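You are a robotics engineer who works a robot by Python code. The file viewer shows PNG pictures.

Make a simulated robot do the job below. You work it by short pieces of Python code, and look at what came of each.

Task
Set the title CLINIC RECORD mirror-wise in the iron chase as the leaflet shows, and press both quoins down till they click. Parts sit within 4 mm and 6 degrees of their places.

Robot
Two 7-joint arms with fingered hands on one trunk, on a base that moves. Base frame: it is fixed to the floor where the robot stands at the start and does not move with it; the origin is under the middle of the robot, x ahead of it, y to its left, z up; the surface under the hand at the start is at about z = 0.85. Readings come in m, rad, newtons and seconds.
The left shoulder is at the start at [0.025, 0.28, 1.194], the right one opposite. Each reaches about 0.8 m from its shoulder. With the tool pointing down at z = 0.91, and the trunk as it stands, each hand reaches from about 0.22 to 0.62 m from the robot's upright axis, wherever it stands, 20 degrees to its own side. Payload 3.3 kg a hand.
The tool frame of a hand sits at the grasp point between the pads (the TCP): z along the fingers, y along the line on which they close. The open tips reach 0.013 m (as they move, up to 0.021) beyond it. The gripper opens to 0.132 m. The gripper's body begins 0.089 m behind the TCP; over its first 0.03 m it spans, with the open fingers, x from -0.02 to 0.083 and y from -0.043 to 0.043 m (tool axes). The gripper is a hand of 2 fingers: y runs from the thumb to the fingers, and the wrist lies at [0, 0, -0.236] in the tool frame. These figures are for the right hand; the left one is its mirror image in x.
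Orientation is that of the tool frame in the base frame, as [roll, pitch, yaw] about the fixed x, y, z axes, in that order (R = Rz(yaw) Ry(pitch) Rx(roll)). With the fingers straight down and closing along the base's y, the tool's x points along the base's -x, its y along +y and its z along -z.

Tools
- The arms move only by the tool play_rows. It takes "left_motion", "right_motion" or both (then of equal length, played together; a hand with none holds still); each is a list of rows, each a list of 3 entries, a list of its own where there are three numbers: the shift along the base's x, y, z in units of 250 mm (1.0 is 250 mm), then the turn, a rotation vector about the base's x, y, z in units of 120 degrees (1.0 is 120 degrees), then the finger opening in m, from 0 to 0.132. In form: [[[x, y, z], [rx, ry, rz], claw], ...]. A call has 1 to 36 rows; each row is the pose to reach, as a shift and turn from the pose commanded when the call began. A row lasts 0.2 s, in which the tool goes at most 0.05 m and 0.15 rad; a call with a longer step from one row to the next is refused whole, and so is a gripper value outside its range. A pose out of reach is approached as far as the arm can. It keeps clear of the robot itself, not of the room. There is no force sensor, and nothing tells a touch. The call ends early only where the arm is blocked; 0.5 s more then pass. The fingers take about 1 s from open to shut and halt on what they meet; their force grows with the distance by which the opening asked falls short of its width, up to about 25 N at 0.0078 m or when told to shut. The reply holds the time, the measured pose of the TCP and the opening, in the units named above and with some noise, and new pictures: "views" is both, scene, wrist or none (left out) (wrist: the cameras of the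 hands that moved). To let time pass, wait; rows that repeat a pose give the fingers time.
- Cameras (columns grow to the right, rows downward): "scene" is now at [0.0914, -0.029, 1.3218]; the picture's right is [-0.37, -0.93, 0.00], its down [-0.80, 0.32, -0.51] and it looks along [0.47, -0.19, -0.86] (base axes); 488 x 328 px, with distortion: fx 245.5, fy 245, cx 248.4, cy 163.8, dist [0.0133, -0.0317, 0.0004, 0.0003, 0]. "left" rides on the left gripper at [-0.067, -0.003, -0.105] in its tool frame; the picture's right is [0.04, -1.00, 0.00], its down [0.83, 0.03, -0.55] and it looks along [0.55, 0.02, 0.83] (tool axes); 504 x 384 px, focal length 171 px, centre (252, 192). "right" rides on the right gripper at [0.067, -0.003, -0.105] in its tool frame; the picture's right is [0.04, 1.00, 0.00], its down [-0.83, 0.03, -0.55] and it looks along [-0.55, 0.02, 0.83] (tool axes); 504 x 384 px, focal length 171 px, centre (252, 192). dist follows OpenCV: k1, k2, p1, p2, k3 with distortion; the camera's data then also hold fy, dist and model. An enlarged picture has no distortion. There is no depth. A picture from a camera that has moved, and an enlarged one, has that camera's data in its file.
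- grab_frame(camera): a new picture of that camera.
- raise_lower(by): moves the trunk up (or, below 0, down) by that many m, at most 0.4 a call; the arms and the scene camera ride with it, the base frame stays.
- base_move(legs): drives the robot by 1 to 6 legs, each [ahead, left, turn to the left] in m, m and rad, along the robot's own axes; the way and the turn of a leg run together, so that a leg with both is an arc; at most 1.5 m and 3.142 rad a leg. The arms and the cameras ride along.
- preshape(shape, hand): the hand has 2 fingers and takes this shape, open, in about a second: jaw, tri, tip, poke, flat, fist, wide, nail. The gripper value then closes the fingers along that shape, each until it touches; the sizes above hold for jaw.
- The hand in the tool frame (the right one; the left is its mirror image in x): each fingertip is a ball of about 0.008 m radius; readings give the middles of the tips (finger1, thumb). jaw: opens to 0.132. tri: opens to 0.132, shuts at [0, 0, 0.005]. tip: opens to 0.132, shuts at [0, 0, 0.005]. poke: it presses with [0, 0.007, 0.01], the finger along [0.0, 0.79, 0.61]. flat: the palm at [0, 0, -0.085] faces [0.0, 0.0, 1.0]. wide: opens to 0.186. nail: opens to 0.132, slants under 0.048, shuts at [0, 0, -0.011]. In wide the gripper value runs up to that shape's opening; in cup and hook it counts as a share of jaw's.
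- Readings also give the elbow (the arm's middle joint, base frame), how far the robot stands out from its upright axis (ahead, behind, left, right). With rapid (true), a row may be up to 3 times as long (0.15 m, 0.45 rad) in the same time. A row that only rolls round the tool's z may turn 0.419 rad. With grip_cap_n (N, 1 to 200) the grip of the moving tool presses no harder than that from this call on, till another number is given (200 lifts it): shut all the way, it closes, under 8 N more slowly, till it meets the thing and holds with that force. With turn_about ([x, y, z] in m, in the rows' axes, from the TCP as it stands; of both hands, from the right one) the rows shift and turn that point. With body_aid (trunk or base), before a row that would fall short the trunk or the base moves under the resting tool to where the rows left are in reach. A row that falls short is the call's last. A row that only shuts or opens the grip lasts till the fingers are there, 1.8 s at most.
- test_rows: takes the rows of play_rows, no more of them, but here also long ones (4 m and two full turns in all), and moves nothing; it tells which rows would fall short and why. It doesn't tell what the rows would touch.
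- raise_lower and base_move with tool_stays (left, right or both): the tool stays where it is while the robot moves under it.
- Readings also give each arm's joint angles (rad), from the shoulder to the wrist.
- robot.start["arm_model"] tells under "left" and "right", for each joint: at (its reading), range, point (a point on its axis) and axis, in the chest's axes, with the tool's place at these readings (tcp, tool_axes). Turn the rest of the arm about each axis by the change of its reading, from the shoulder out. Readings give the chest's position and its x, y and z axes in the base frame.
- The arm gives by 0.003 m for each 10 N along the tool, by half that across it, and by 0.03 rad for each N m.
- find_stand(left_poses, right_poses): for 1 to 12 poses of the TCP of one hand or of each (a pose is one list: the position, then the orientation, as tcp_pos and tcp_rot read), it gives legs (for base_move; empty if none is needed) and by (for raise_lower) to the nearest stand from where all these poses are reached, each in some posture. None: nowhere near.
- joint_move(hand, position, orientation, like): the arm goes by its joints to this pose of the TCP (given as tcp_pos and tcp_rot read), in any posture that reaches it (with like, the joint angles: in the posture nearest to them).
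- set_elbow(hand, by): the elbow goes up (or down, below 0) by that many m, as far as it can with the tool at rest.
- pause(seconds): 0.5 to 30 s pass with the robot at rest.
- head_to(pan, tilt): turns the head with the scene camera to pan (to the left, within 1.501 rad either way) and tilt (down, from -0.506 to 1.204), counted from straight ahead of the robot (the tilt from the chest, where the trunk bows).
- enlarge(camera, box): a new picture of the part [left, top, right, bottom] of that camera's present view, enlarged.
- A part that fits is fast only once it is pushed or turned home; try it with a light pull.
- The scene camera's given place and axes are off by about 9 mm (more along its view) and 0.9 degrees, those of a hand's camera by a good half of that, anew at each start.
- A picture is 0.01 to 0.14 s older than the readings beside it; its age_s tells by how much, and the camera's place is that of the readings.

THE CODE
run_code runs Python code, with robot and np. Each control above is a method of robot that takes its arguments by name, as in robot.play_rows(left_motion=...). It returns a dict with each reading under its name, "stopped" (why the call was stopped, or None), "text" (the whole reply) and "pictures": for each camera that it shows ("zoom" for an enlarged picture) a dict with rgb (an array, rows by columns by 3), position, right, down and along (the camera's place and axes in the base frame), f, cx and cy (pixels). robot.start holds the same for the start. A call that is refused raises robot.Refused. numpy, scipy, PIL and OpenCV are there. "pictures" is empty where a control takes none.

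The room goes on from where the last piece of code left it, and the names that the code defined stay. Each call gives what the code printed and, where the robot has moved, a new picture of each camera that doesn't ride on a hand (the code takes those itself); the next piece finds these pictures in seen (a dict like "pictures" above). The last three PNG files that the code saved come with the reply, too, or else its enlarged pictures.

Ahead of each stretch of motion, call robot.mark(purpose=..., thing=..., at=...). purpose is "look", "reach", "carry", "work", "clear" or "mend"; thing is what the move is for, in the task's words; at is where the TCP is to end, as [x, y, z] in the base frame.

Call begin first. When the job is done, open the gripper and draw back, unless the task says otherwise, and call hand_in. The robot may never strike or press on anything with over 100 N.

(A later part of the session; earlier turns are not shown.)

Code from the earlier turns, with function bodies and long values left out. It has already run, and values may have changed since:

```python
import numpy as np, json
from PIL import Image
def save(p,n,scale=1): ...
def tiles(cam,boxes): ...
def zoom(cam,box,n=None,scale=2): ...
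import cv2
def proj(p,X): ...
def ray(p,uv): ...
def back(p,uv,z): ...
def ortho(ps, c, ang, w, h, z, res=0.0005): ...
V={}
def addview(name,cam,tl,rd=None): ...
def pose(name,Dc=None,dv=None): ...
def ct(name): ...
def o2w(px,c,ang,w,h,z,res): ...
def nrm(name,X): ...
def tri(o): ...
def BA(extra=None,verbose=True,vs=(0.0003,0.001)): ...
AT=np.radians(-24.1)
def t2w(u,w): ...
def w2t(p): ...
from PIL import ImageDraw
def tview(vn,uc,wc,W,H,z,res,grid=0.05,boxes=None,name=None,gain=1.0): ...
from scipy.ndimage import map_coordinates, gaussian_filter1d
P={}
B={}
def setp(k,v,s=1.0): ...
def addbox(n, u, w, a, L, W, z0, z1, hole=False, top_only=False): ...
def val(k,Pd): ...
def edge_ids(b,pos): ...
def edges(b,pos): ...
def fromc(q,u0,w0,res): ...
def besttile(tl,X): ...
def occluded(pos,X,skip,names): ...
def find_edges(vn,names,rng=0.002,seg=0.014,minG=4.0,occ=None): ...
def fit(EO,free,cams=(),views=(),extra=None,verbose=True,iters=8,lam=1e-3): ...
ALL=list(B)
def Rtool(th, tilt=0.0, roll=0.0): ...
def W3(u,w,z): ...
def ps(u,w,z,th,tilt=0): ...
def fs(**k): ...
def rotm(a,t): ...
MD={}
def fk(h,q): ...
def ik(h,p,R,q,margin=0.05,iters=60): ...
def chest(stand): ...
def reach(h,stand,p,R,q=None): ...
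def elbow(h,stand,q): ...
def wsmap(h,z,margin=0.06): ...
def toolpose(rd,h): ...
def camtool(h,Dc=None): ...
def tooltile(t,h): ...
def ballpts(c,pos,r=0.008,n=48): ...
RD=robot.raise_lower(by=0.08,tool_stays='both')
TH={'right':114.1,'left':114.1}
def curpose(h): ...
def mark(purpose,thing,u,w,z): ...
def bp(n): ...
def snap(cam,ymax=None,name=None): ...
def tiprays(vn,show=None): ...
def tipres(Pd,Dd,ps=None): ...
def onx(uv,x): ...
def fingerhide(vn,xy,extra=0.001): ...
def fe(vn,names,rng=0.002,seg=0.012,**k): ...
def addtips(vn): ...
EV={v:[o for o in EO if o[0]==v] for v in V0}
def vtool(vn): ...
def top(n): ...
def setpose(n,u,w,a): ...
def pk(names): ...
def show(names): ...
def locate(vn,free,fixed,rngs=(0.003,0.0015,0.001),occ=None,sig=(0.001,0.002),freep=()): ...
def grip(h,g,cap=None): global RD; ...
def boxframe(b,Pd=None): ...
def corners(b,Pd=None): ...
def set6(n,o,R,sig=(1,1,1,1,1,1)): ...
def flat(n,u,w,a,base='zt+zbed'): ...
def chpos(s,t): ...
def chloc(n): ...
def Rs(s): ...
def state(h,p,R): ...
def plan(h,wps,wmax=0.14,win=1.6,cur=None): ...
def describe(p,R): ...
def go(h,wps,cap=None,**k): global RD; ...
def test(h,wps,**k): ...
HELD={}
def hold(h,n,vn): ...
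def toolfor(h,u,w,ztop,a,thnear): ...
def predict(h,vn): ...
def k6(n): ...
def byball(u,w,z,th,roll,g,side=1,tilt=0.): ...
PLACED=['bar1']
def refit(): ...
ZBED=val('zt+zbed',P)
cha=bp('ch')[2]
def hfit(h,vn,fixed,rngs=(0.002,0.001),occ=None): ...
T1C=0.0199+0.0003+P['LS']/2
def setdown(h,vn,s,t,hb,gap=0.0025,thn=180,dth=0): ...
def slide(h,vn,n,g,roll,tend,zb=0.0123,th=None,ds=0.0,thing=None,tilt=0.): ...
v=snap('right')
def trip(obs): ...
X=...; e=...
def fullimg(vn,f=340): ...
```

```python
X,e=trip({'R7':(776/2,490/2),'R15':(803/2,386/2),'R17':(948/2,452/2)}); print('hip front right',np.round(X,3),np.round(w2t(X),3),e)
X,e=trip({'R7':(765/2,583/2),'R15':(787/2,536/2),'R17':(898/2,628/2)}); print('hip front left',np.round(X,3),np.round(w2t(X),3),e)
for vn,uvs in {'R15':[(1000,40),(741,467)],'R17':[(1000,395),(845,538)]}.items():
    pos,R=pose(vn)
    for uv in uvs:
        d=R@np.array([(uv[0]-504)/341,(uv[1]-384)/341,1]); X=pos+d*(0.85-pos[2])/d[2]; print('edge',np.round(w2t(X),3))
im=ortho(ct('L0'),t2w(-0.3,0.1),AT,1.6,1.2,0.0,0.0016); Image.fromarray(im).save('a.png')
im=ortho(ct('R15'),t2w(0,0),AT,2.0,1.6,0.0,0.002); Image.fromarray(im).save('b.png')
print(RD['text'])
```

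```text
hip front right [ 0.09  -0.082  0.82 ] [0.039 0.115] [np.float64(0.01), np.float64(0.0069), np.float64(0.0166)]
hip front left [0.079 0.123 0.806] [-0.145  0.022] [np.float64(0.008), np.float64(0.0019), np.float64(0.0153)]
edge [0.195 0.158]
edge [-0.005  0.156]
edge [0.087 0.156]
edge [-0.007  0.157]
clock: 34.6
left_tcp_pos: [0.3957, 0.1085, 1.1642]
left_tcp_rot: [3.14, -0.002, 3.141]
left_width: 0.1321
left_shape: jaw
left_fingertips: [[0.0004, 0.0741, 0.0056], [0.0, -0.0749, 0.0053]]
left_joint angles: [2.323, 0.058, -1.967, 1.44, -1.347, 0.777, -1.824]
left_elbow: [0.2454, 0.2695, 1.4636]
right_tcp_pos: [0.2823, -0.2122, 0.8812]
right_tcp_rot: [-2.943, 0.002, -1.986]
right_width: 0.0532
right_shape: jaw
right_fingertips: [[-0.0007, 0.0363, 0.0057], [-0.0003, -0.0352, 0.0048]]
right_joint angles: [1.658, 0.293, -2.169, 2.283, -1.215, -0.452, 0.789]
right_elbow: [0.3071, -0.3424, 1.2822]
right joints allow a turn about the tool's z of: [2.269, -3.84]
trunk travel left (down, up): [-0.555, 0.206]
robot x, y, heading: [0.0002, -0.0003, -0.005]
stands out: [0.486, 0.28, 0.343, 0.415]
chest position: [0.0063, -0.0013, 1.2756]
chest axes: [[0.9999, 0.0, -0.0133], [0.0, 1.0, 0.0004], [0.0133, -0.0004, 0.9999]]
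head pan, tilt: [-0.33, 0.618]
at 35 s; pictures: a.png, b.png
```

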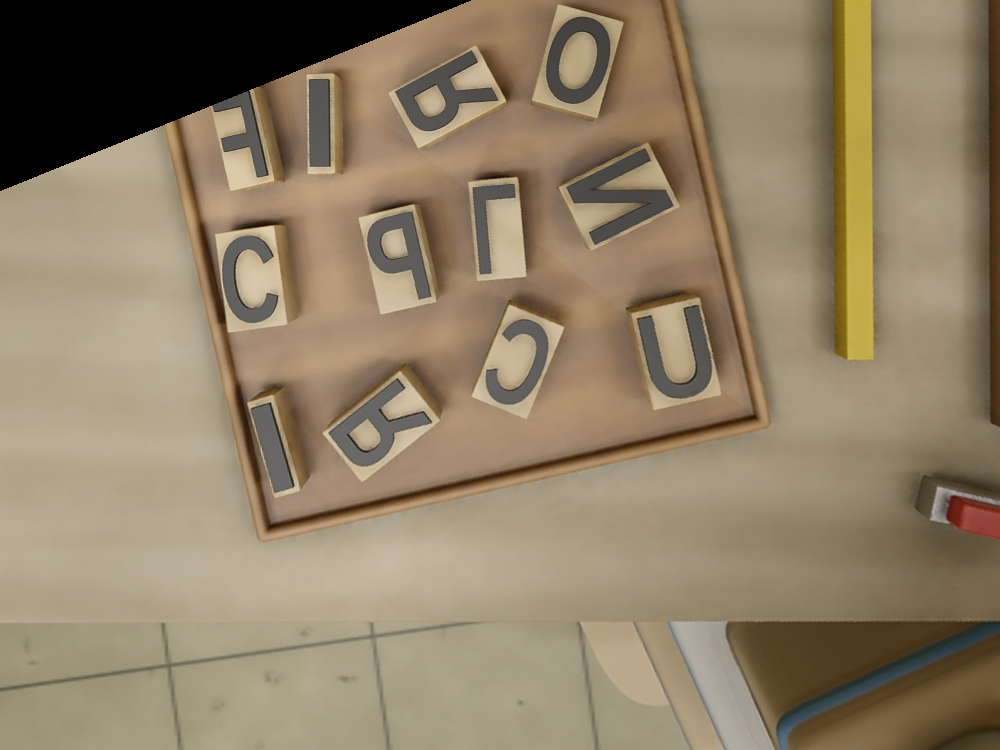

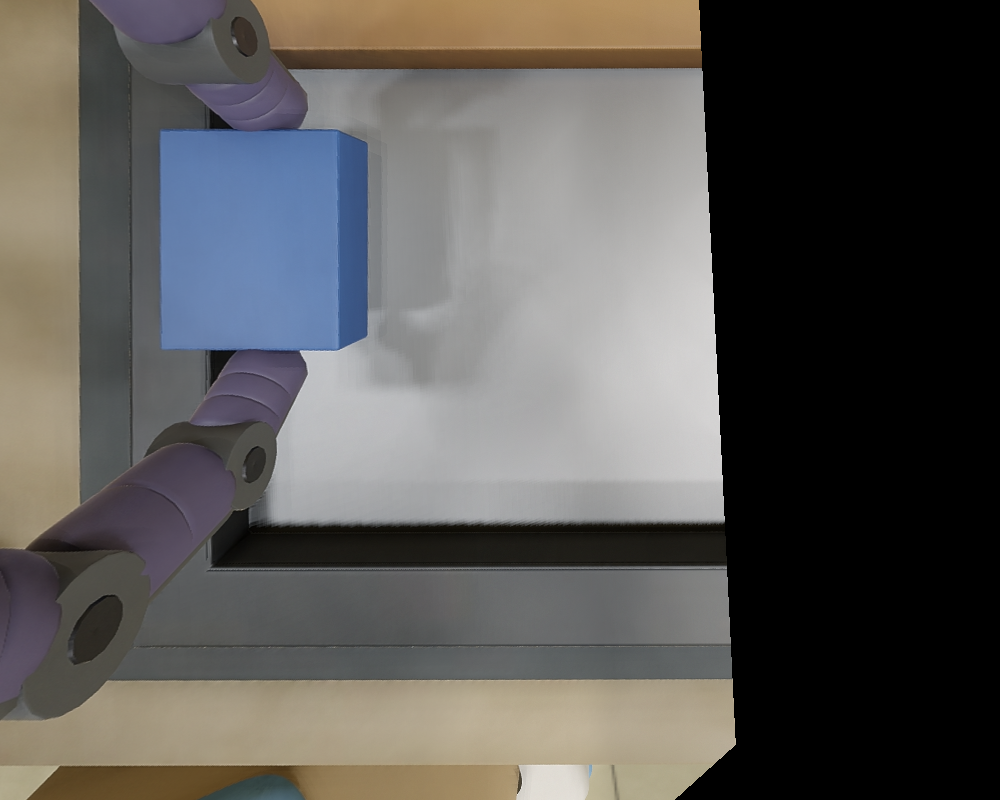

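```python
UPA={'Ca':-92,'Cb':188,'Cc':-22,'E':-1,'D':-73,'Ra':118,'Rb':128,'O':-15,'L':185,'N':116,'Ia':0,'Ib':16}
for n,a0 in UPA.items():
    u,w,a=bp(n); a+=180*round((a0-a)/180); UPA[n]=a
LET=[n for n in ALL if n[0].isupper()]
def dist2box(n,X):
    o,R,d=boxframe(n); q=R.T@(X-o); return np.linalg.norm(np.maximum(np.abs(q[:2])-np.array(d[:2])/2,0))
for n in UPA:
    u,w,a=bp(n); a=np.radians(UPA[n]); dv=np.array([-np.sin(a),np.cos(a)]); out=[]
    for sg in (1,-1):
        best=min((min(dist2box(m,W3(*(np.array([u,w])+sg*dv*(0.029+0.008+e)),0.87)) for e in (0,0.003))-0.0085,m) for m in LET if m!=n)
        out.append((round(best[0]*1000,1),best[1]))
    print(n,round(UPA[n],1),'head/foot room',out)
def reach2(h,stand,p,R,seed=(1.7,0.5,-2.1,1.8,-1.1,0.0,0)):
    m=MD[h]; rg=m['rg'].copy(); m['rg'][6]=[-99,99]; c,Rc=chest(stand); Rl=Rc.T@R; s=np.array(seed,float); Rx=fk(h,s)[1]; yv=Rx.T@Rl[:,1]; s[6]+=np.arctan2(-yv[0],yv[1])*np.sign(m['ax'][6]@m['R'][:,2])
    q,e=ik(h,Rc.T@(p-c),Rl,s); m['rg']=rg; q[6]=(q[6]+np.pi)%(2*np.pi)-np.pi
    return q,e
stL=(0.075,-0.075,-36,0.08)
for n in UPA:
    u,w,a=bp(n); q,e=reach2('left',stL,W3(u,w,0.877),Rtool(np.radians(UPA[n]+180))); q2,e2=reach2('left',stL,W3(u,w,0.93),Rtool(np.radians(UPA[n]+180))); print(n,round(e,3),round(e2,3),np.round(q,2))
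for nm,p,th,ro in [('c1',(.114,.343,.885),180,0),('c2',(.235,.343,.885),180,0),('c3',(.097,.275,.885),180,8),('c4',(.255,.275,.885),180,8),('yel',(-.11,.42,.865),270,0),('yelp',(.184,.31,.88),180,18),('g1',(-.037,.582,.865),265,0),('mid',(-.1,.36,.94),200,0)]:
    q,e=reach2('left',stL,W3(*p),Rtool(np.radians(th),0,np.radians(ro))); print(nm,round(e,3),np.round(q,2))
```

```text
Ca -92.3 head/foot room [(np.float64(-3.8), 'G'), (np.float64(56.0), 'F')]
Cb 187.8 head/foot room [(np.float64(9.8), 'Ib'), (np.float64(-3.6), 'F')]
Cc -22.3 head/foot room [(np.float64(3.5), 'L'), (np.float64(16.1), 'Rb')]
E -0.7 head/foot room [(np.float64(28.1), 'D'), (np.float64(19.7), 'Ra')]
D -73.0 head/foot room [(np.float64(61.6), 'O'), (np.float64(-0.1), 'E')]
Ra 118.6 head/foot room [(np.float64(11.9), 'Ia'), (np.float64(3.3), 'O')]
Rb 128.6 head/foot room [(np.float64(1.4), 'Ib'), (np.float64(7.5), 'Cc')]
O -15.1 head/foot room [(np.float64(14.4), 'D'), (np.float64(12.9), 'N')]
L 185.2 head/foot room [(np.float64(-7.3), 'Cc'), (np.float64(8.0), 'Ra')]
N 116.8 head/foot room [(np.float64(3.4), 'L'), (np.float64(40.4), 'O')]
Ia 0.8 head/foot room [(np.float64(6.0), 'G'), (np.float64(10.3), 'P')]
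Ib 16.1 head/foot room [(np.float64(10.7), 'Cb'), (np.float64(28.5), 'Rb')]
Ca 0.0 0.0 [ 1.86  1.55 -2.47  0.88 -1.05  0.39 -3.12]
Cb 0.0 0.0 [ 1.84  2.19 -1.99  1.66 -1.36 -0.16  1.81]
Cc 0.0 0.0 [ 1.87  2.13 -2.14  2.25 -1.39 -0.33 -1.2 ]
E 0.0 0.0 [ 1.87  1.4  -2.43  1.17 -1.04  0.26 -1.13]
D 0.0 0.0 [ 1.85  1.31 -2.4   1.29 -1.02  0.22 -2.2 ]
Ra 0.0 0.0 [ 1.99  1.8  -2.24  1.63 -1.29 -0.1   0.98]
Rb 0.0 0.0 [ 1.78  2.38 -2.01  2.13 -1.37 -0.28  1.06]
O 0.0 0.0 [ 1.96  1.59 -2.33  1.71 -1.18 -0.06 -1.1 ]
L 0.0 0.0 [ 1.96  1.97 -2.18  1.98 -1.38 -0.23  2.32]
N 0.0 0.0 [ 1.94  1.73 -2.29  2.04 -1.26 -0.22  1.39]
Ia 0.0 0.0 [ 1.95  1.91 -2.14  1.48 -1.33 -0.1  -1.34]
Ib 0.0 0.0 [ 1.74  2.46 -1.96  1.95 -1.34 -0.21 -1.17]
c1 0.0 [ 1.68  0.44 -2.08  1.81 -1.1  -0.03  0.4 ]
c2 0.0 [ 1.63  0.03 -2.07  1.22 -1.11  0.2   0.29]
c3 0.0 [ 1.66  0.27 -2.08  2.14 -1.23 -0.29  0.89]
c4 0.0 [ 1.63 -0.15 -2.03  1.37 -1.2   0.01  0.59]
yel 0.0 [ 1.78  1.18 -2.31  1.92 -1.01 -0.12  1.31]
yelp 0.0 [ 1.64 -0.01 -2.09  1.73 -1.28 -0.26  0.8 ]
g1 0.0 [ 1.59  0.61 -2.35  0.83 -0.93  0.5   0.93]
mid 0.0 [ 2.01  1.26 -2.22  2.33 -1.3  -0.09  0.42]
at 35 s; pictures: none, as the robot has not moved
```

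```python
cur=vtool('R17'); st=state('right',*cur); pk_=w2t(np.array([0.30,-0.33]))
mark('clear','blue spacer',pk_[0],pk_[1],1.02)
go('right',[dict(z=0.905,w=st[1]-0.002,roll=8,v=0.012),dict(u=pk_[0],w=pk_[1],z=1.02,th=170,roll=0,tilt=0,v=0.04)],cur=cur)
def standnow():
    x,y,hd=RD['robot x, y, heading']; return (*w2t(np.array([x,y])),np.degrees(hd-AT))
def leg_to(u,w,hd):
    x,y,h0=RD['robot x, y, heading']; d=t2w(u,w)-[x,y]; c,s=np.cos(h0),np.sin(h0); dl=np.array([c*d[0]+s*d[1],-s*d[0]+c*d[1]]); t=AT+np.radians(hd)-h0
    Vm=np.eye(2) if abs(t)<1e-4 else np.array([[np.sin(t),-(1-np.cos(t))],[1-np.cos(t),np.sin(t)]])/t
    return [*map(float,np.linalg.solve(Vm,dl)),float(t)]
def drive(legs,**k):
    global RD
    h0=RD['robot x, y, heading'][2]; RD=robot.base_move(legs=legs,**k); dh=np.degrees(RD['robot x, y, heading'][2]-h0)
    for h in TH:
        if k.get('tool_stays') not in (h,'both'): TH[h]+=dh
    print(legs,RD['stopped'],'stand',np.round(standnow(),3),'t',RD['clock'])
    if RD['stopped']: print(RD['text'])
u,w,a=bp('Cc'); mark('reach','letter C',u,w,0.877)
drive([leg_to(0.086,-0.069,-33)])
RD=robot.head_to(pan=0.65,tilt=0.9); print(RD['text'])
s=snap('scene'); tview(s,-0.05,0.42,0.9,0.56,0.865,0.0006,boxes=LET+['ch','bar1','bl1','yel','g1','q1'],name='a.png')
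```

```text
8 rows; stopped: None | aim [ 178.7  408.6 1020. ] [170.   0.   0.] | at u 180.1 w 410.2 z 1019.1 th 169.98 tilt -0.11 roll -0.38 | width 0.0533
  q [2.164, 0.939, -2.087, 2.283, -1.325, 0.234, 0.307] tips [[0.0004, 0.0351, 0.0049], [-0.0003, -0.0352, 0.0048]] t 36.8
[[-0.06483458020099292, -0.09492360267762025, -0.9915830028887622]] None stand [  0.085  -0.069 -33.54 ] t 39.8
clock: 41.4
left_tcp_pos: [0.2042, -0.3265, 1.1652]
left_tcp_rot: [3.14, -0.002, 2.135]
left_width: 0.1321
left_shape: jaw
left_fingertips: [[0.0004, 0.0741, 0.0056], [0.0, -0.0749, 0.0053]]
left_joint angles: [2.33, 0.056, -1.97, 1.431, -1.353, 0.785, -1.833]
left_elbow: [0.2598, -0.1122, 1.4639]
right_tcp_pos: [-0.2186, -0.481, 1.0185]
right_tcp_rot: [3.136, 0.002, 3.11]
right_width: 0.0533
right_shape: jaw
right_fingertips: [[0.0004, 0.0351, 0.0049], [-0.0003, -0.0352, 0.0048]]
right_joint angles: [2.164, 0.937, -2.087, 2.283, -1.325, 0.234, 0.309]
right_elbow: [-0.4211, -0.4801, 1.3645]
trunk travel left (down, up): [-0.553, 0.208]
robot x, y, heading: [-0.0978, -0.0496, -1.006]
stands out: [0.486, 0.311, 0.342, 0.572]
chest position: [-0.0981, -0.0569, 1.2712]
chest axes: [[0.5347, -0.845, -0.0135], [0.845, 0.5347, 0.0013], [0.0061, -0.0121, 0.9999]]
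head pan, tilt: [0.649, 0.902]
at 41 s; pictures: scene, a.png
```

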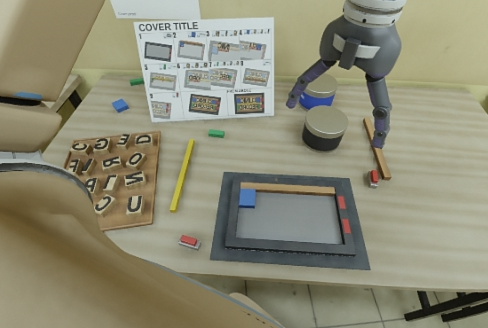

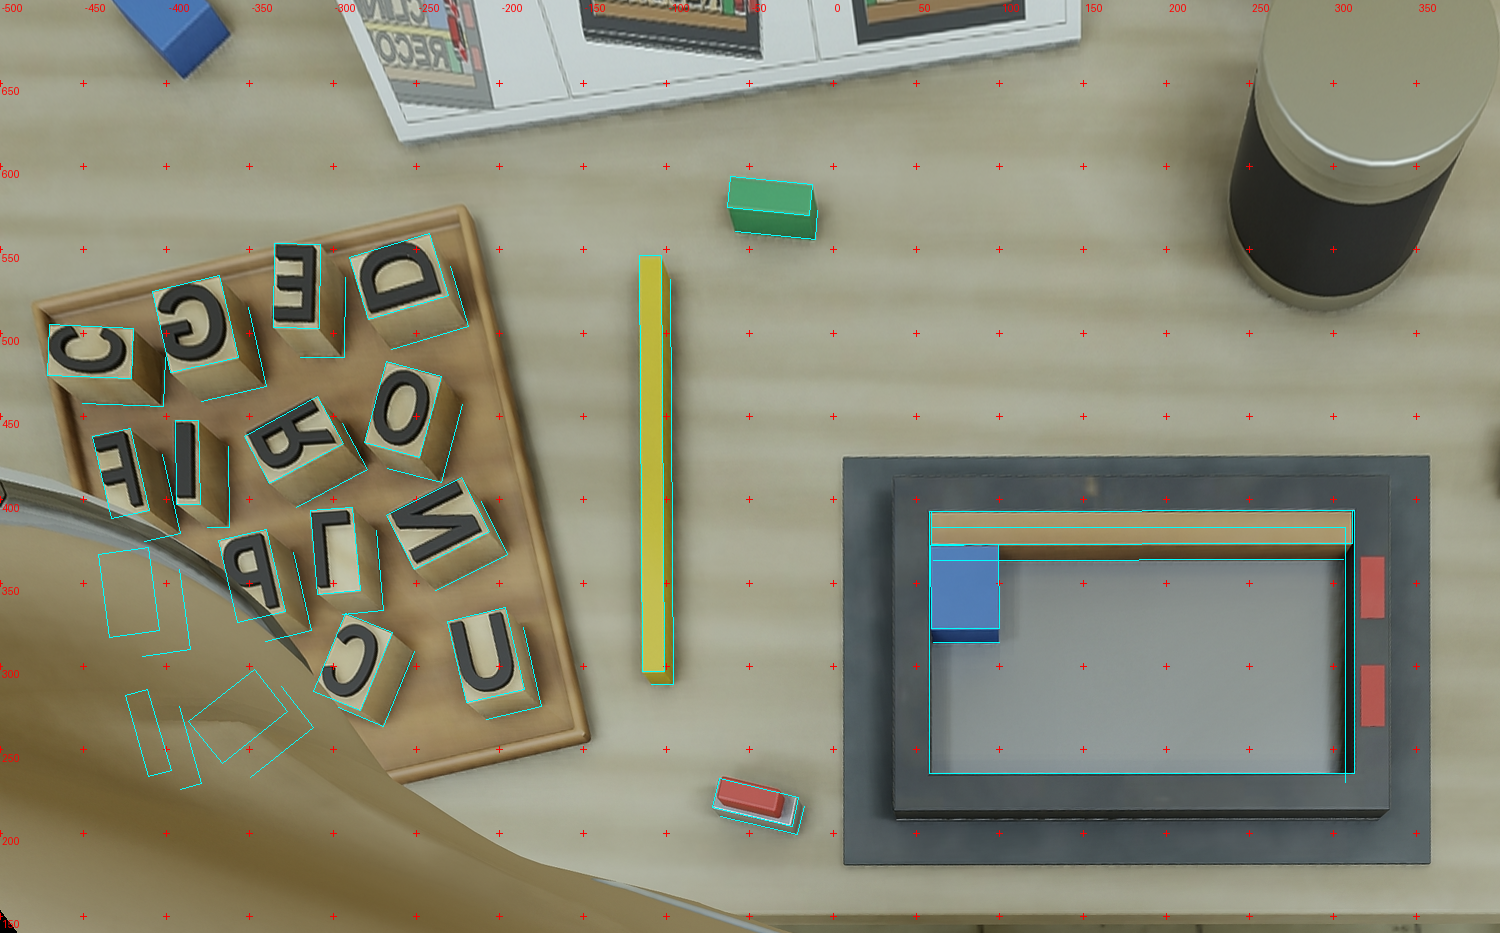

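```python
vL=snap('left'); E=locate(vL,[],['ch','mat','bar1','bl1','q1'],occ=[]); V[vL]['sig']=[.0004]*3+[.001]*3; EV[vL]=E; addtips(vL)
V[s]['sig']=[.0004]*3+[.001]*3; EV[s]=fe(s,['ch','mat','bar1','bl1','q1','q2','g1','yel','bar2','bl2','g2','D','E','G','Ca','O','Ra','Ia','N','L','U'],0.0012)
B['bl1o']=dict(B['bl1'],u='bl1o.u',w='bl1o.w',a='bl1o.a',z0='zt',z1='zt+hF'); setpose('bl1o',0.08115,0.51166,18.43)
for k in EV:
    if k not in (s,vL): EV[k]=[(o[0],'bl1o')+o[2:] if o[1]=='bl1' else o for o in EV[k]]
u,w,a=bp('Cc'); zt_=top('Cc'); print(zt_,describe(*curpose('left')),TH)
wps=[dict(u=0.05,w=0.38,z=1.0,th=90,tilt=0,roll=0,g=0.06),dict(u=-0.13,w=0.385,z=0.95,th=125),dict(u=u,w=w,z=zt_+0.045,th=UPA['Cc']+180,v=0.035),dict(z=zt_+0.027,v=0.014)]
if test('left',wps):
    go('left',wps)
    v=snap('left'); TRAY=list(LET)
    E=locate(v,[],TRAY+['yel','q1','mat','ch'],rngs=(0.003,0.0015,0.001))
    tview(v,-0.28,0.32,0.3,0.24,zt_,0.00025,boxes=TRAY,name='a.png')
    save(robot.grab_frame(camera='left')['pictures']['left'],'b.png',2)
```

```text
L19 n 101 med 0.29 inl 0.98 dv [ 0.6 -1.8  2.1 -2.7  2.8  2.9] {'ch': 31, 'mat': 22, 'bar1': 16, 'bl1': 18, 'q1': 12}
  tool u 213.9 w 320.8 z 1166.9 th 56.45 tilt -0.02 roll 0.08
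0.8750190323100429 u 211.9 w 319.8 z 1164.8 th 56.28 tilt 0.02 roll -0.14 {'right': np.float64(112.6469247074046), 'left': np.float64(56.74692470740458)}
19 rows: left hand would fall short: row 14, 15, 16, 17, 18, 19 (row 14: joint 5 at its end (1 is at the shoulder); short by 0.028 m and 0.087 rad; another posture of the arm reaches the last pose; with body_aid the robot looks for a place from which the rows are in reach)
at 41 s; pictures: scene, 934_zoom.png, 935_zoom.png, 936_zoom.png
```

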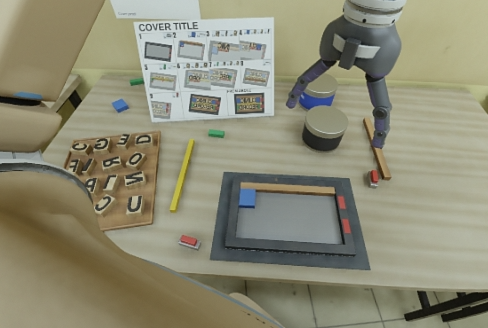

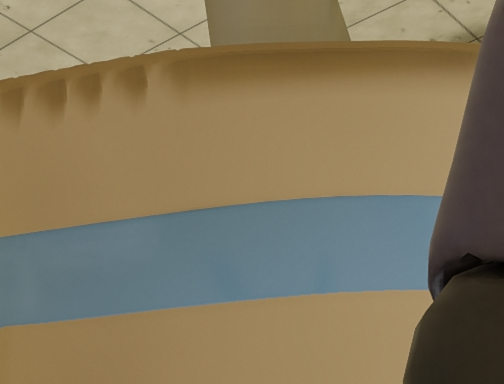

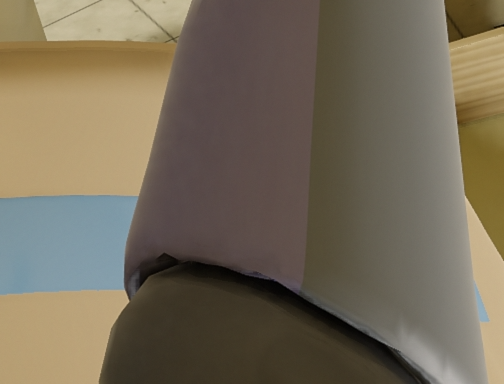

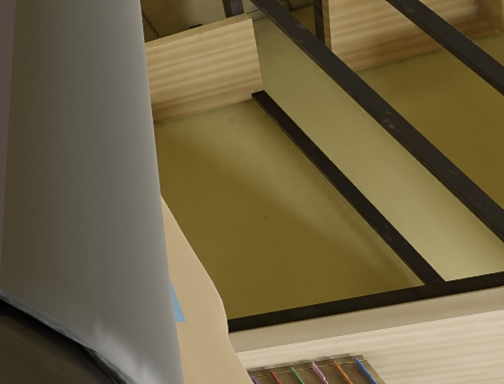

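```python
th=UPA['Cc']+180
for via in ([(-0.12,0.42,0.935),(-0.27,0.37,0.915)],[(-0.12,0.45,0.94),(-0.33,0.38,0.92)],[(-0.12,0.42,0.92),(-0.25,0.36,0.905)],[(-0.12,0.45,0.94),(-0.38,0.33,0.92)]):
    wps=[dict(u=0.07,w=0.40,z=1.0,th=90,tilt=0,roll=0,g=0.06),dict(zip('uwz',via[0]),th=120),dict(zip('uwz',via[1]),th=145),dict(u=u,w=w,z=zt_+0.027,th=th,v=0.025),dict(z=zt_+0.002,v=0.014)]
    test('left',wps)
```

```text
22 rows: every row is in reach
24 rows: every row is in reach
21 rows: every row is in reach
26 rows: every row is in reach
at 41 s; pictures: scene
```

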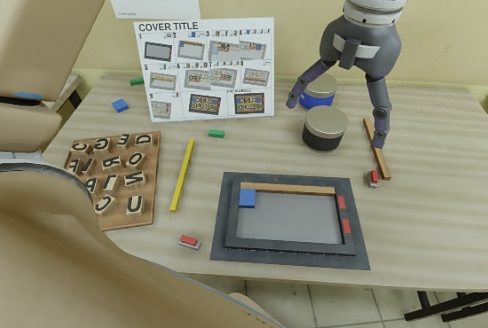

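```python
wps=[dict(u=0.07,w=0.40,z=1.0,th=90,tilt=0,roll=0,g=0.059),dict(u=-0.12,w=0.42,z=0.935,th=120),dict(u=-0.265,w=0.365,z=0.916,th=147),dict(u=u,w=w,z=zt_+0.029,th=th,v=0.025)]
if test('left',wps):
    go('left',wps)
    v=snap('left'); TRAY=list(LET)
    E=locate(v,[],TRAY+['yel','q1','mat','ch'],rngs=(0.003,0.0015,0.001))
    tview(v,-0.28,0.32,0.3,0.24,zt_,0.00025,boxes=TRAY,name='a.png')
    save(robot.grab_frame(camera='left')['pictures']['left'],'b.png',2)
```

```text
20 rows: every row is in reach
20 rows; stopped: None | aim [-281.2  297.5  904. ] [157.68   0.     0.  ] | at u -280.3 w 296.3 z 905.7 th 157.89 tilt -0.01 roll 0.10 | width 0.0579
  q [1.421, 2.026, -1.806, 2.325, -1.239, -0.204, -1.115] tips [[-0.0001, 0.0364, 0.0057], [-0.0004, -0.0381, 0.0041]] t 46.5
L20 n 140 med 0.64 inl 0.86 dv [-0.5  0.3  0.1  2.1 -0.7  0.3] {'Ca': 0, 'G': 0, 'E': 0, 'D': 0, 'F': 0, 'Ia': 0, 'Ra': 9, 'O': 14, 'Cb': 0, 'P': 10, 'L': 9, 'N': 8, 'Ib': 7, 'Rb': 18, 'Cc': 16, 'U': 14, 'yel': 8, 'q1': 7, 'mat': 0, 'ch': 0}
  tool u -280.6 w 295.7 z 905.6 th 157.91 tilt -0.13 roll 0.04
at 47 s; pictures: scene, a.png, b.png
```

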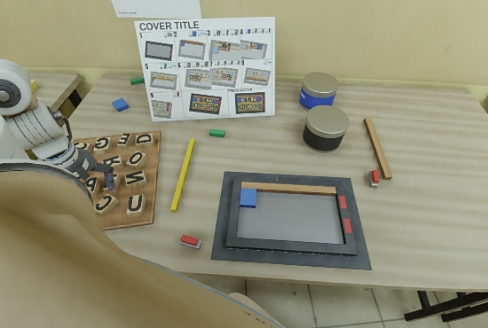

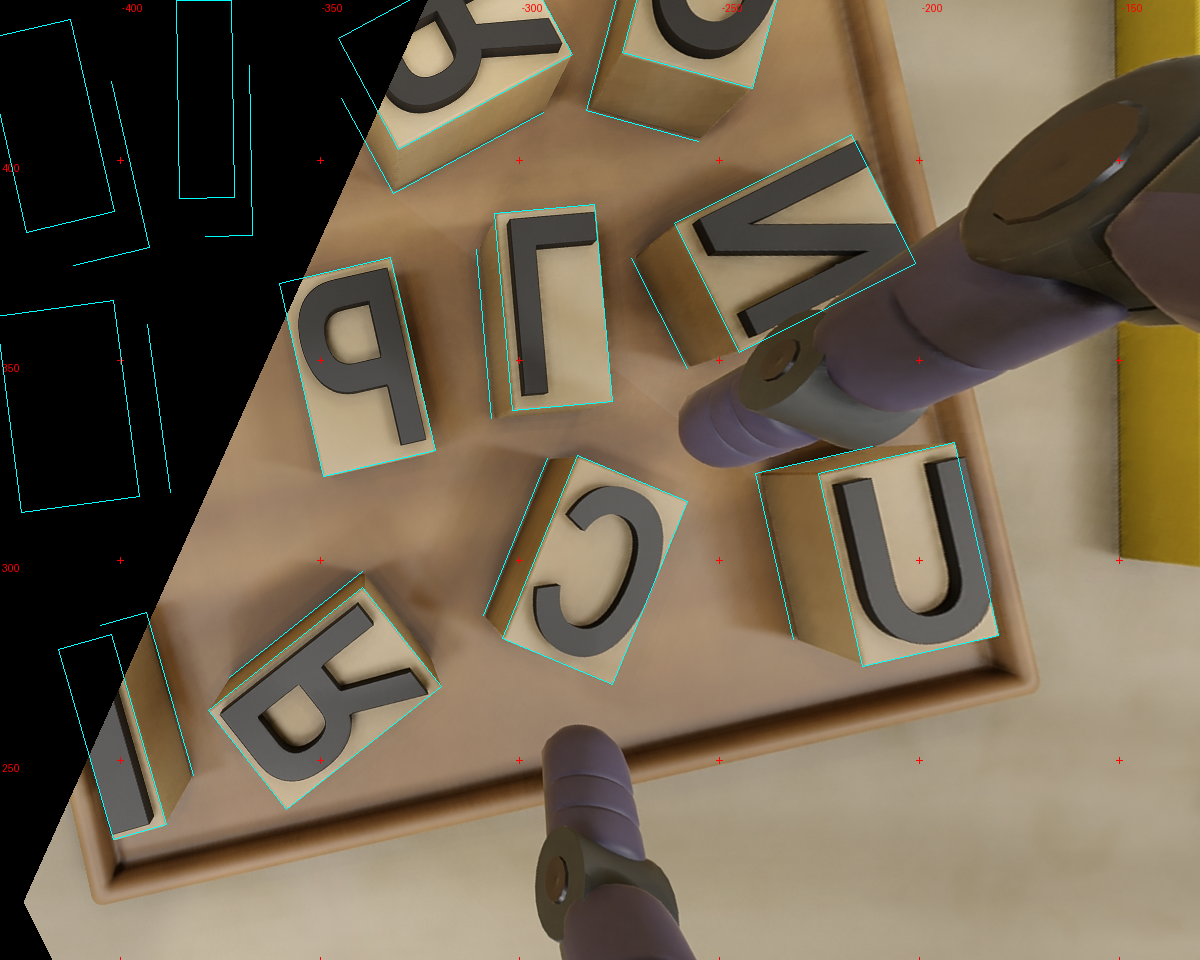

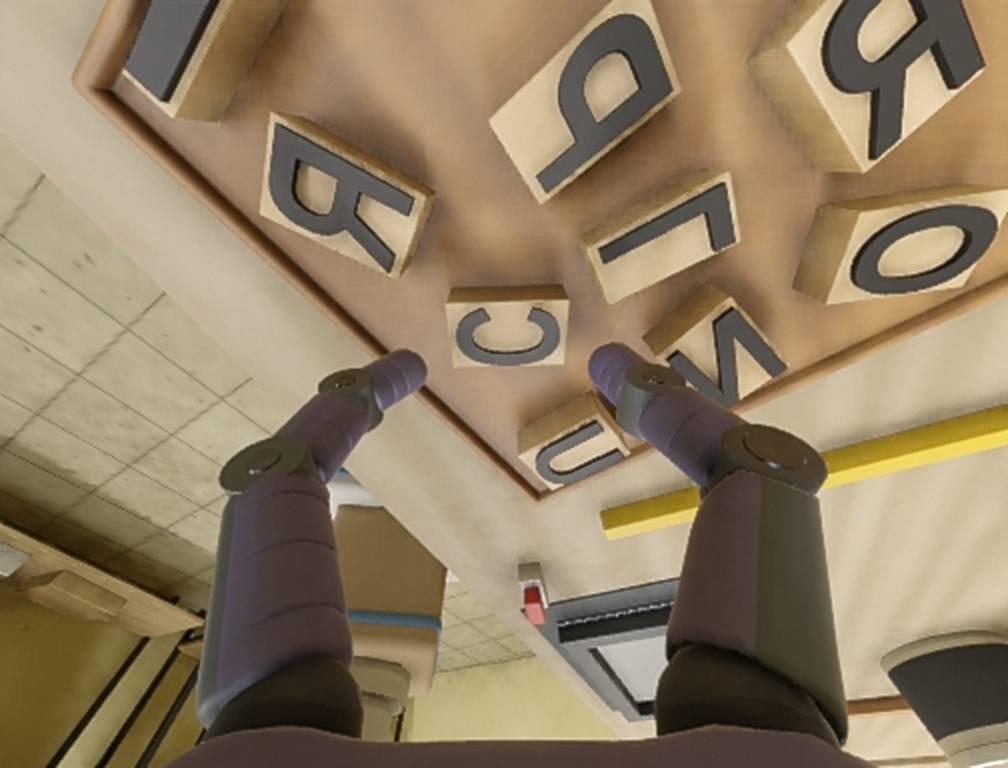

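```python
def freeze(n):
    # keep old observations tied to a copy of the part where it lay
    m=n+'_o%d'%len(B); B[m]=dict(B[n],u=m+'.u',w=m+'.w',a=m+'.a'); setpose(m,*bp(n))
    for k in EV: EV[k]=[(o[0],m)+o[2:] if o[1]==n else o for o in EV[k]]
V[v]['sig']=[.0004]*3+[.001]*3; EV[v]=fe(v,TRAY+['yel','q1'],0.001,seg=0.01); addtips(v)
refit(); ZBED=val('zt+zbed',P); cha=bp('ch')[2]
locate(v,['Cc'],[n for n in TRAY if n!='Cc']+['yel','q1'],rngs=(0.001,))
```

```text
n 3110 med 0.28 inl 0.95
scene [  7.    1.  -17.7   1.7   5.7  -4.7] +- [0.4 0.4 0.5 0.6 0.8 0.7]
left [-0.8 -0.7  5.4 -5.2  0.7 -5.2] +- [0.2 0.3 0.4 0.7 0.8 0.8]
right [ 5.2 -1.8 -9.  -3.2 -0.7 -7.6] +- [0.1 0.2 0.4 0.5 0.6 0.7]
{'zt': 850.21, 'ztray': 4.0, 'hL': 20.84, 'hF': 15.34, 'LL': 49.41, 'LS': 49.43, 'Lbar': 249.12, 'zmat': 1.75, 'zbed': 7.34, 'zch': 22.29, 'hQ': 15.62, 'hB': 29.0, 'WC': 29.66, 'WG': 40.63, 'WE': 26.86, 'WD': 38.12, 'WF': 22.64, 'WI': 13.7, 'WR': 31.52, 'WO': 33.7, 'WP': 28.73, 'WL': 24.7, 'WN': 35.9, 'WU': 34.94, 'Wg': 18.46, 'Wbl': 40.0, 'Wy': 13.36, 'Wbar': 19.27, 'LQ': 48.16, 'WQ': 17.71, 'chH': 155.13, 'chW': 251.35, 'matH': 250.72, 'matW': 360.84, 'rtip': 8.19} 0.00046288123836563246
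T0 [-0.1 -0.   0.3  0.1  0.  -0.2] 0.22
T1 [ 0.1 -0.1 -0.2  0.2  0.   0.1] 0.2
R0 [-0.3  0.2  0.6  0.7  1.3 -0.6] 0.31
L0 [ 0.2 -1.4 -0.9 -0.4  0.5 -0.2] 0.28
R2 [0.  0.4 1.  0.4 0.1 1. ] 0.43
S1 [ 0.2  0.  -0.2 -0.1  0.1  0.1] 0.24
R3 [-0.2  0.4 -0.1 -0.6 -0.9  0.4] 0.48
R5 [-0.2  0.7 -0.1  1.4  0.1  0.7] 0.48
R7 [ 0.1 -0.2 -0.4  0.9 -0.5 -0.2] 0.23
R9 [-0.2  0.4 -0.4  0.5 -0.7 -0.5] 0.37
R11 [ 0.6  0.5 -0.4 -0.6 -0.6 -0.1] 0.38
R13 [ 0.9  0.2  0.5 -1.5  0.4 -0.9] 0.46
L19 [-0.3 -1.   1.1 -1.7  1.8  1.6] 0.22
S18 [-0.1  0.   0.1 -0.4 -0.1  0. ] 0.26
L20 [ 0.1 -0.  -0.5  1.1  0.3 -0.4] 0.46
L20 n 138 med 0.41 inl 0.93 dv [ 0.1 -0.1 -0.5  1.4  0.4 -0.3] {'Cc': 16, 'Ca': 0, 'G': 0, 'E': 0, 'D': 0, 'F': 0, 'Ia': 0, 'Ra': 9, 'O': 15, 'Cb': 0, 'P': 10, 'L': 15, 'N': 9, 'Ib': 7, 'Rb': 18, 'U': 14, 'yel': 8, 'q1': 7}
  Cc [-281.49, 297.93, -22.11]
  tool u -280.4 w 296.3 z 905.2 th 157.87 tilt -0.05 roll 0.03
at 47 s; pictures: none, as the robot has not moved
```

```python
def grasp(h,vn,n,th,depth=0.0035,cap=3.5,off=(0,0),others=None,tilt=0.):
    u,w,a=bp(n); th=th+((a-th+45)%90-45); R=Rtool(np.radians(th),np.radians(tilt)); p=W3(u,w,top(n)-depth)+Rtool(np.radians(th))@np.array([off[0],off[1],0])-R[:,2]*0.005
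    u,w=w2t(p); z=p[2]
    go(h,[dict(u=u,w=w,z=z+0.014,th=th,tilt=tilt,roll=0,v=0.008),dict(z=z,v=0.006)],cur=vtool(vn))
    grip(h,0.0,cap=cap); freeze(n)
    v=snap(h); locate(v,[n],[m for m in others if m!=n]); hold(h,n,v)
    if n in TRAY: TRAY.remove(n)
    zoom(h,[189,140,315,236],'a.png',1.6)
    return v
v=grasp('left',v,'Cc',UPA['Cc']+180,others=TRAY+['yel','q1'])
```

```text
6 rows; stopped: None | aim [-281.5  297.9  876.5] [157.89   0.     0.  ] | at u -283.2 w 296.1 z 876.4 th 157.82 tilt -0.04 roll 0.00 | width 0.0579
  q [1.408, 1.977, -1.946, 2.25, -1.098, -0.271, -1.176] tips [[-0.0001, 0.0364, 0.0057], [-0.0004, -0.0381, 0.0041]] t 48.1
grip 0.0 -> 0.047 [[0.0003, 0.0308, 0.0045], [0.0002, -0.0314, 0.0038]] dt 1.1 None | u -283.3 w 296.1 z 876.4 th 157.82 tilt -0.03 roll 0.04
L21 n 117 med 0.44 inl 0.89 dv [ 1.  -1.7 -0.4  1.   0.8  1. ] {'Cc': 13, 'Ca': 0, 'G': 0, 'E': 0, 'D': 0, 'F': 0, 'Ia': 0, 'Ra': 4, 'O': 7, 'Cb': 0, 'P': 9, 'L': 14, 'N': 8, 'Ib': 4, 'Rb': 21, 'U': 16, 'yel': 4, 'q1': 4}
  Cc [-279.41, 302.44, -21.38]
  tool u -282.1 w 297.7 z 875.9 th 157.88 tilt -0.04 roll -0.04
  in hand [ 0.71 -5.45  0.9 ]
at 49 s; pictures: scene, a.png
```

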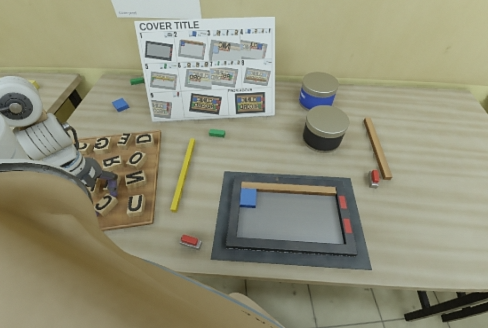

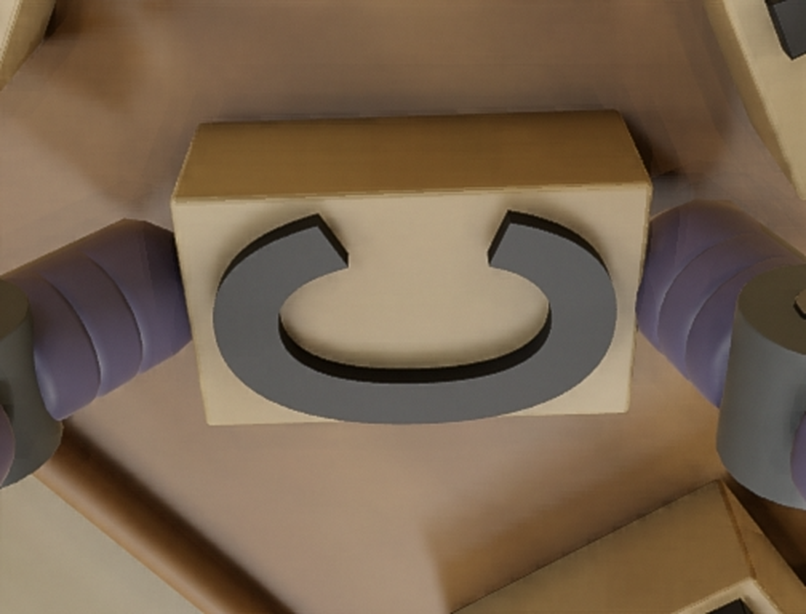

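```python
def centre_in_hand(h,vn,n):
    p,R=vtool(vn); o,Rb,_=boxframe(n); q=R.T@(o-p); tp=np.array(RD[h+'_fingertips']); q[1]=0.5*tp[:,1].mean()
    u,w=w2t(p+R@q); setp(n+'.u',u,0.001); setp(n+'.w',w,0.001); setp(n+'.a',P[n+'.a'],0.02)
def overlay(vn,names,name,box=None,E=None,scale=2):
    h=V[vn]['cam']; t=[t for t in ct(vn)]; X=np.vstack([corners(B[n]) for n in names[:1]]); bt=besttile(t,X); t=bt[1] if bt else t[17]
    im=Image.fromarray(t['rgb']).resize((t['rgb'].shape[1]*scale,t['rgb'].shape[0]*scale),Image.LANCZOS); d=ImageDraw.Draw(im)
    for n in names:
        for a,b in edges(n,t['position']):
            uv,dd=proj(t,np.array([a,b]))
            if (dd>0).all(): d.line(list(((uv+0.5)*scale-0.5).ravel()),fill=(0,255,255))
    for o in (E or []):
        x,y=(o[4]*t['f']+t['cx']+.5)*scale-.5,(o[5]*t['f']+t['cy']+.5)*scale-.5; d.ellipse([x-3,y-3,x+3,y+3],outline=(255,0,0))
    im.save(name)
setpose('Cc',-0.2815,0.2979,-22.1); centre_in_hand('left',v,'Cc')
E=locate(v,['Cc'],TRAY+['yel','q1'],rngs=(0.0015,0.001)); hold('left','Cc',v)
overlay(v,['Cc']+TRAY,'a.png',E=E)
```

```text
L21 n 117 med 0.47 inl 0.9 dv [ 1.  -1.7 -0.4  1.   0.9  1. ] {'Cc': 14, 'Ca': 0, 'G': 0, 'E': 0, 'D': 0, 'F': 0, 'Ia': 0, 'Ra': 4, 'O': 7, 'Cb': 0, 'P': 9, 'L': 14, 'N': 8, 'Ib': 4, 'Rb': 21, 'U': 16, 'yel': 4, 'q1': 4}
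  Cc [-281.28, 297.67, -21.55]
  tool u -282.1 w 297.7 z 876.0 th 157.88 tilt -0.04 roll -0.04
  in hand [ 0.78 -0.33  0.91]
at 49 s; pictures: a.png
```

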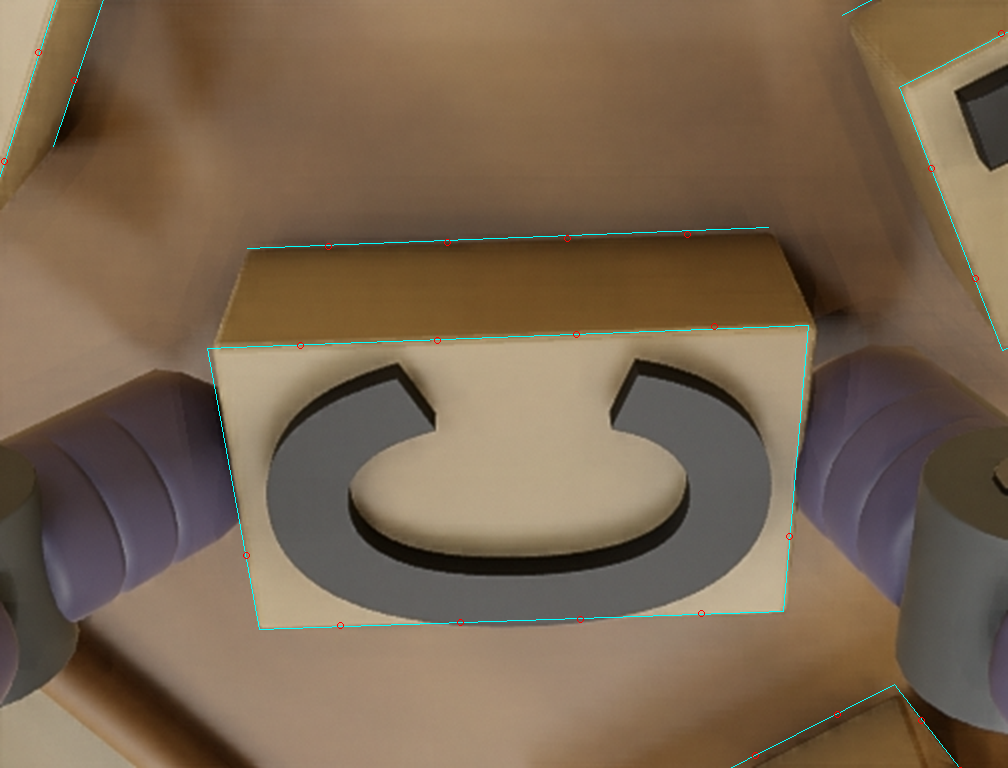

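```python
def find_edges(vn,names,rng=0.002,seg=0.014,minG=4.0,occ=None):
    tl=ct(vn); pos,R=pose(vn); out=[]
    for n in names:
        b=B[n]; C=corners(b)
        for i,j in edge_ids(b,pos):
            ln=np.linalg.norm(C[j]-C[i]); k=int(min(10,max(1,round(ln/seg))))
            for s in range(k):
                m=min(0.0015/ln,0.15); t0=m+(1-2*m)*s/k; t1=m+(1-2*m)*(s+1)/k
                X=np.array([C[i]+(C[j]-C[i])*t for t in (t0,t1)])
                bt=besttile(tl,X)
                if bt is None: continue
                if occluded(pos,X.mean(0),n,occ if occ is not None else names): continue
                _,t,uv,dep=bt; e=uv[1]-uv[0]; le=np.linalg.norm(e)
                if le<3: continue
                nn=np.array([-e[1],e[0]])/le; rp=max(2.5,rng*t['f']/dep); ss=np.arange(-rp-3,rp+3.01,0.25)
                al=np.linspace(0,1,int(min(40,le))+2); G=uv[0]+al[:,None,None]*e+ss[None,:,None]*nn
                im=cv2.remap(t['rgb'],G[...,0].astype(np.float32),G[...,1].astype(np.float32),cv2.INTER_LINEAR,borderMode=cv2.BORDER_REPLICATE).astype(np.float32)
                pr=np.median(im,axis=0); dark=np.zeros(len(ss),bool)
                if n[0].isupper():
                    dark=(pr.mean(1)<125)&((pr.max(1)-pr.min(1))<6+0.06*pr.mean(1)); dark=np.convolve(dark,np.ones(4),'same')>3.5
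                    dark=np.convolve(dark,np.ones(21),'same')>0
                g=np.linalg.norm(gaussian_filter1d(pr,3,axis=0,order=1),axis=1)*4
                pk_=[q for q in range(12,len(ss)-12) if g[q]>=g[q-1] and g[q]>g[q+1] and g[q]>minG and not dark[q]]
                if not pk_: continue
                q=max(pk_,key=lambda q:np.sqrt(g[q])*np.exp(-0.5*(ss[q]/rp)**2*1.5))
                off=ss[q]+0.25*0.5*(g[q-1]-g[q+1])/(g[q-1]-2*g[q]+g[q+1])
                p=uv.mean(0)+off*nn
                out.append((vn,n,i,j,(p[0]-t['cx'])/t['f'],(p[1]-t['cy'])/t['f'],max(0.6/t['f'],0.00015/dep)*(2.0 if i>=4 else 1),dep))
    return out
INH=[None]
def fe(vn,names,rng=0.002,seg=0.012,**k):
    return [o for o in find_edges(vn,names,rng,seg,**k) if (o[1]==INH[0] and o[2]<4 and abs(o[5])<0.35) or not fingerhide(vn,o[4:6])]
def grasp(h,vn,n,th,depth=0.0035,cap=3.5,off=(0,0),others=None,tilt=0.):
    u,w,a=bp(n); th=th+((a-th+45)%90-45); R=Rtool(np.radians(th),np.radians(tilt)); p=W3(u,w,top(n)-depth)+Rtool(np.radians(th))@np.array([off[0],off[1],0])-R[:,2]*0.005
    u,w=w2t(p); z=p[2]
    go(h,[dict(u=u,w=w,z=z+0.014,th=th,tilt=tilt,roll=0,v=0.008),dict(z=z,v=0.006)],cur=vtool(vn))
    grip(h,0.0,cap=cap); freeze(n); INH[0]=n
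    v=snap(h); oth=[m for m in others if m!=n]; locate(v,[],oth,rngs=(0.003,0.0015),occ=oth+[n]); centre_in_hand(h,v,n); E=locate(v,[n],oth,rngs=(0.0015,0.001)); hold(h,n,v)
    if n in TRAY: TRAY.remove(n)
    overlay(v,[n]+oth,'a.png',E=E,scale=2)
    return v
INH[0]='Cc'; E=locate(v,['Cc'],TRAY+['yel','q1'],rngs=(0.0015,0.001)); hold('left','Cc',v)
ROW1={'bl1':20.6,'Cc':56.1,'Ib':78.4,'N':103.7,'Ia':129.0,'L':148.7,'Cb':176.4,'bl2':211.8}
T1C=0.0449
def carry_letter(n,s,t,vn,thn=180,hb=0.0245,via=None,wmax=0.14,gap=0.0028,dry=False):
    h='left'; u,w=chpos(s+gap,t); a=cha
    # letter's box angle may be upside down in the model: pick the one that gives the wanted tool yaw
    tg=min([toolfor(h,u,w,ZBED+hb+val(B[n]['z1'],P)-val(B[n]['z0'],P),cha+k,thn) for k in (0,180)],key=lambda d:abs(d['th']-thn))
    st=state(h,*vtool(vn)); zl=0.918; pts=via if via is not None else [(-0.24,max(0.385,st[1])),(-0.1,0.425)]
    pts=[st[:2]]+[np.array(p) for p in pts]+[np.array([tg['u'],tg['w']])]; ln=np.cumsum([0]+[np.linalg.norm(b-a) for a,b in zip(pts[:-1],pts[1:])])
    wps=[dict(z=st[2]+0.03,v=0.011)]
    for p,l in list(zip(pts,ln))[1:-1]: wps.append(dict(u=p[0],w=p[1],z=zl+0.006,th=st[3]+(tg['th']-st[3])*l/ln[-1]))
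    wps+=[dict(tg,z=max(zl,tg['z']+0.008)),dict(tg,v=0.012)]
    if not test(h,wps,cur=vtool(vn),wmax=wmax) or dry: return None
    mark('carry','letter '+n[0],tg['u'],tg['w'],tg['z']-0.02); go(h,wps,cur=vtool(vn),wmax=wmax)
    v=snap(h); hfit(h,v,['ch','mat']+PLACED+[m for m in ('q2','bar2') if m not in PLACED])
    tview(v,u,w,0.2,0.14,top(n)+P[n+'.dz'],0.0002,boxes=[n,'ch']+PLACED,name='b.png')
    return v
v2=carry_letter('Cc',ROW1['Cc']/1000,T1C+0.001,v)
```

```text
L21 n 117 med 0.47 inl 0.88 dv [ 0.9 -1.7 -0.4  1.1  0.6  1. ] {'Cc': 14, 'Ca': 0, 'G': 0, 'E': 0, 'D': 0, 'F': 0, 'Ia': 0, 'Ra': 4, 'O': 6, 'Cb': 0, 'P': 9, 'L': 13, 'N': 5, 'Ib': 4, 'Rb': 21, 'U': 16, 'yel': 7, 'q1': 4}
  Cc [-281.18, 297.87, -21.65]
  tool u -282.1 w 297.7 z 875.9 th 157.87 tilt -0.05 roll -0.03
  in hand [ 0.79 -0.54  0.9 ]
18 rows: every row is in reach
18 rows; stopped: None | aim [115.9 341.7 903.8] [ 1.7958e+02 -5.0000e-02 -3.0000e-02] | at u 116.6 w 342.2 z 903.7 th 179.23 tilt -0.06 roll 0.28 | width 0.0472
  q [1.651, 0.438, -1.957, 1.838, -1.211, -0.037, 0.384] tips [[0.0003, 0.0308, 0.0045], [0.0002, -0.0314, 0.0038]] t 53.8
L22 n 109 med 0.44 inl 0.96 dv [ 0.1 -0.2  0.4  0.2  0.6  0.4] {'ch': 38, 'mat': 5, 'bar1': 19, 'bl1': 20, 'q2': 2, 'bar2': 0, 'Cc': 21}
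  held Cc s 60.00 t 45.44 a -0.59 bottom over bed 24.45 tx -0.07 ty -0.14 | tool u 116.7 w 342.3 z 904.2 th 179.25 tilt -0.05 roll 0.25
  in hand [ 1.06 -0.49  1.33]
at 54 s; pictures: scene, b.png
```

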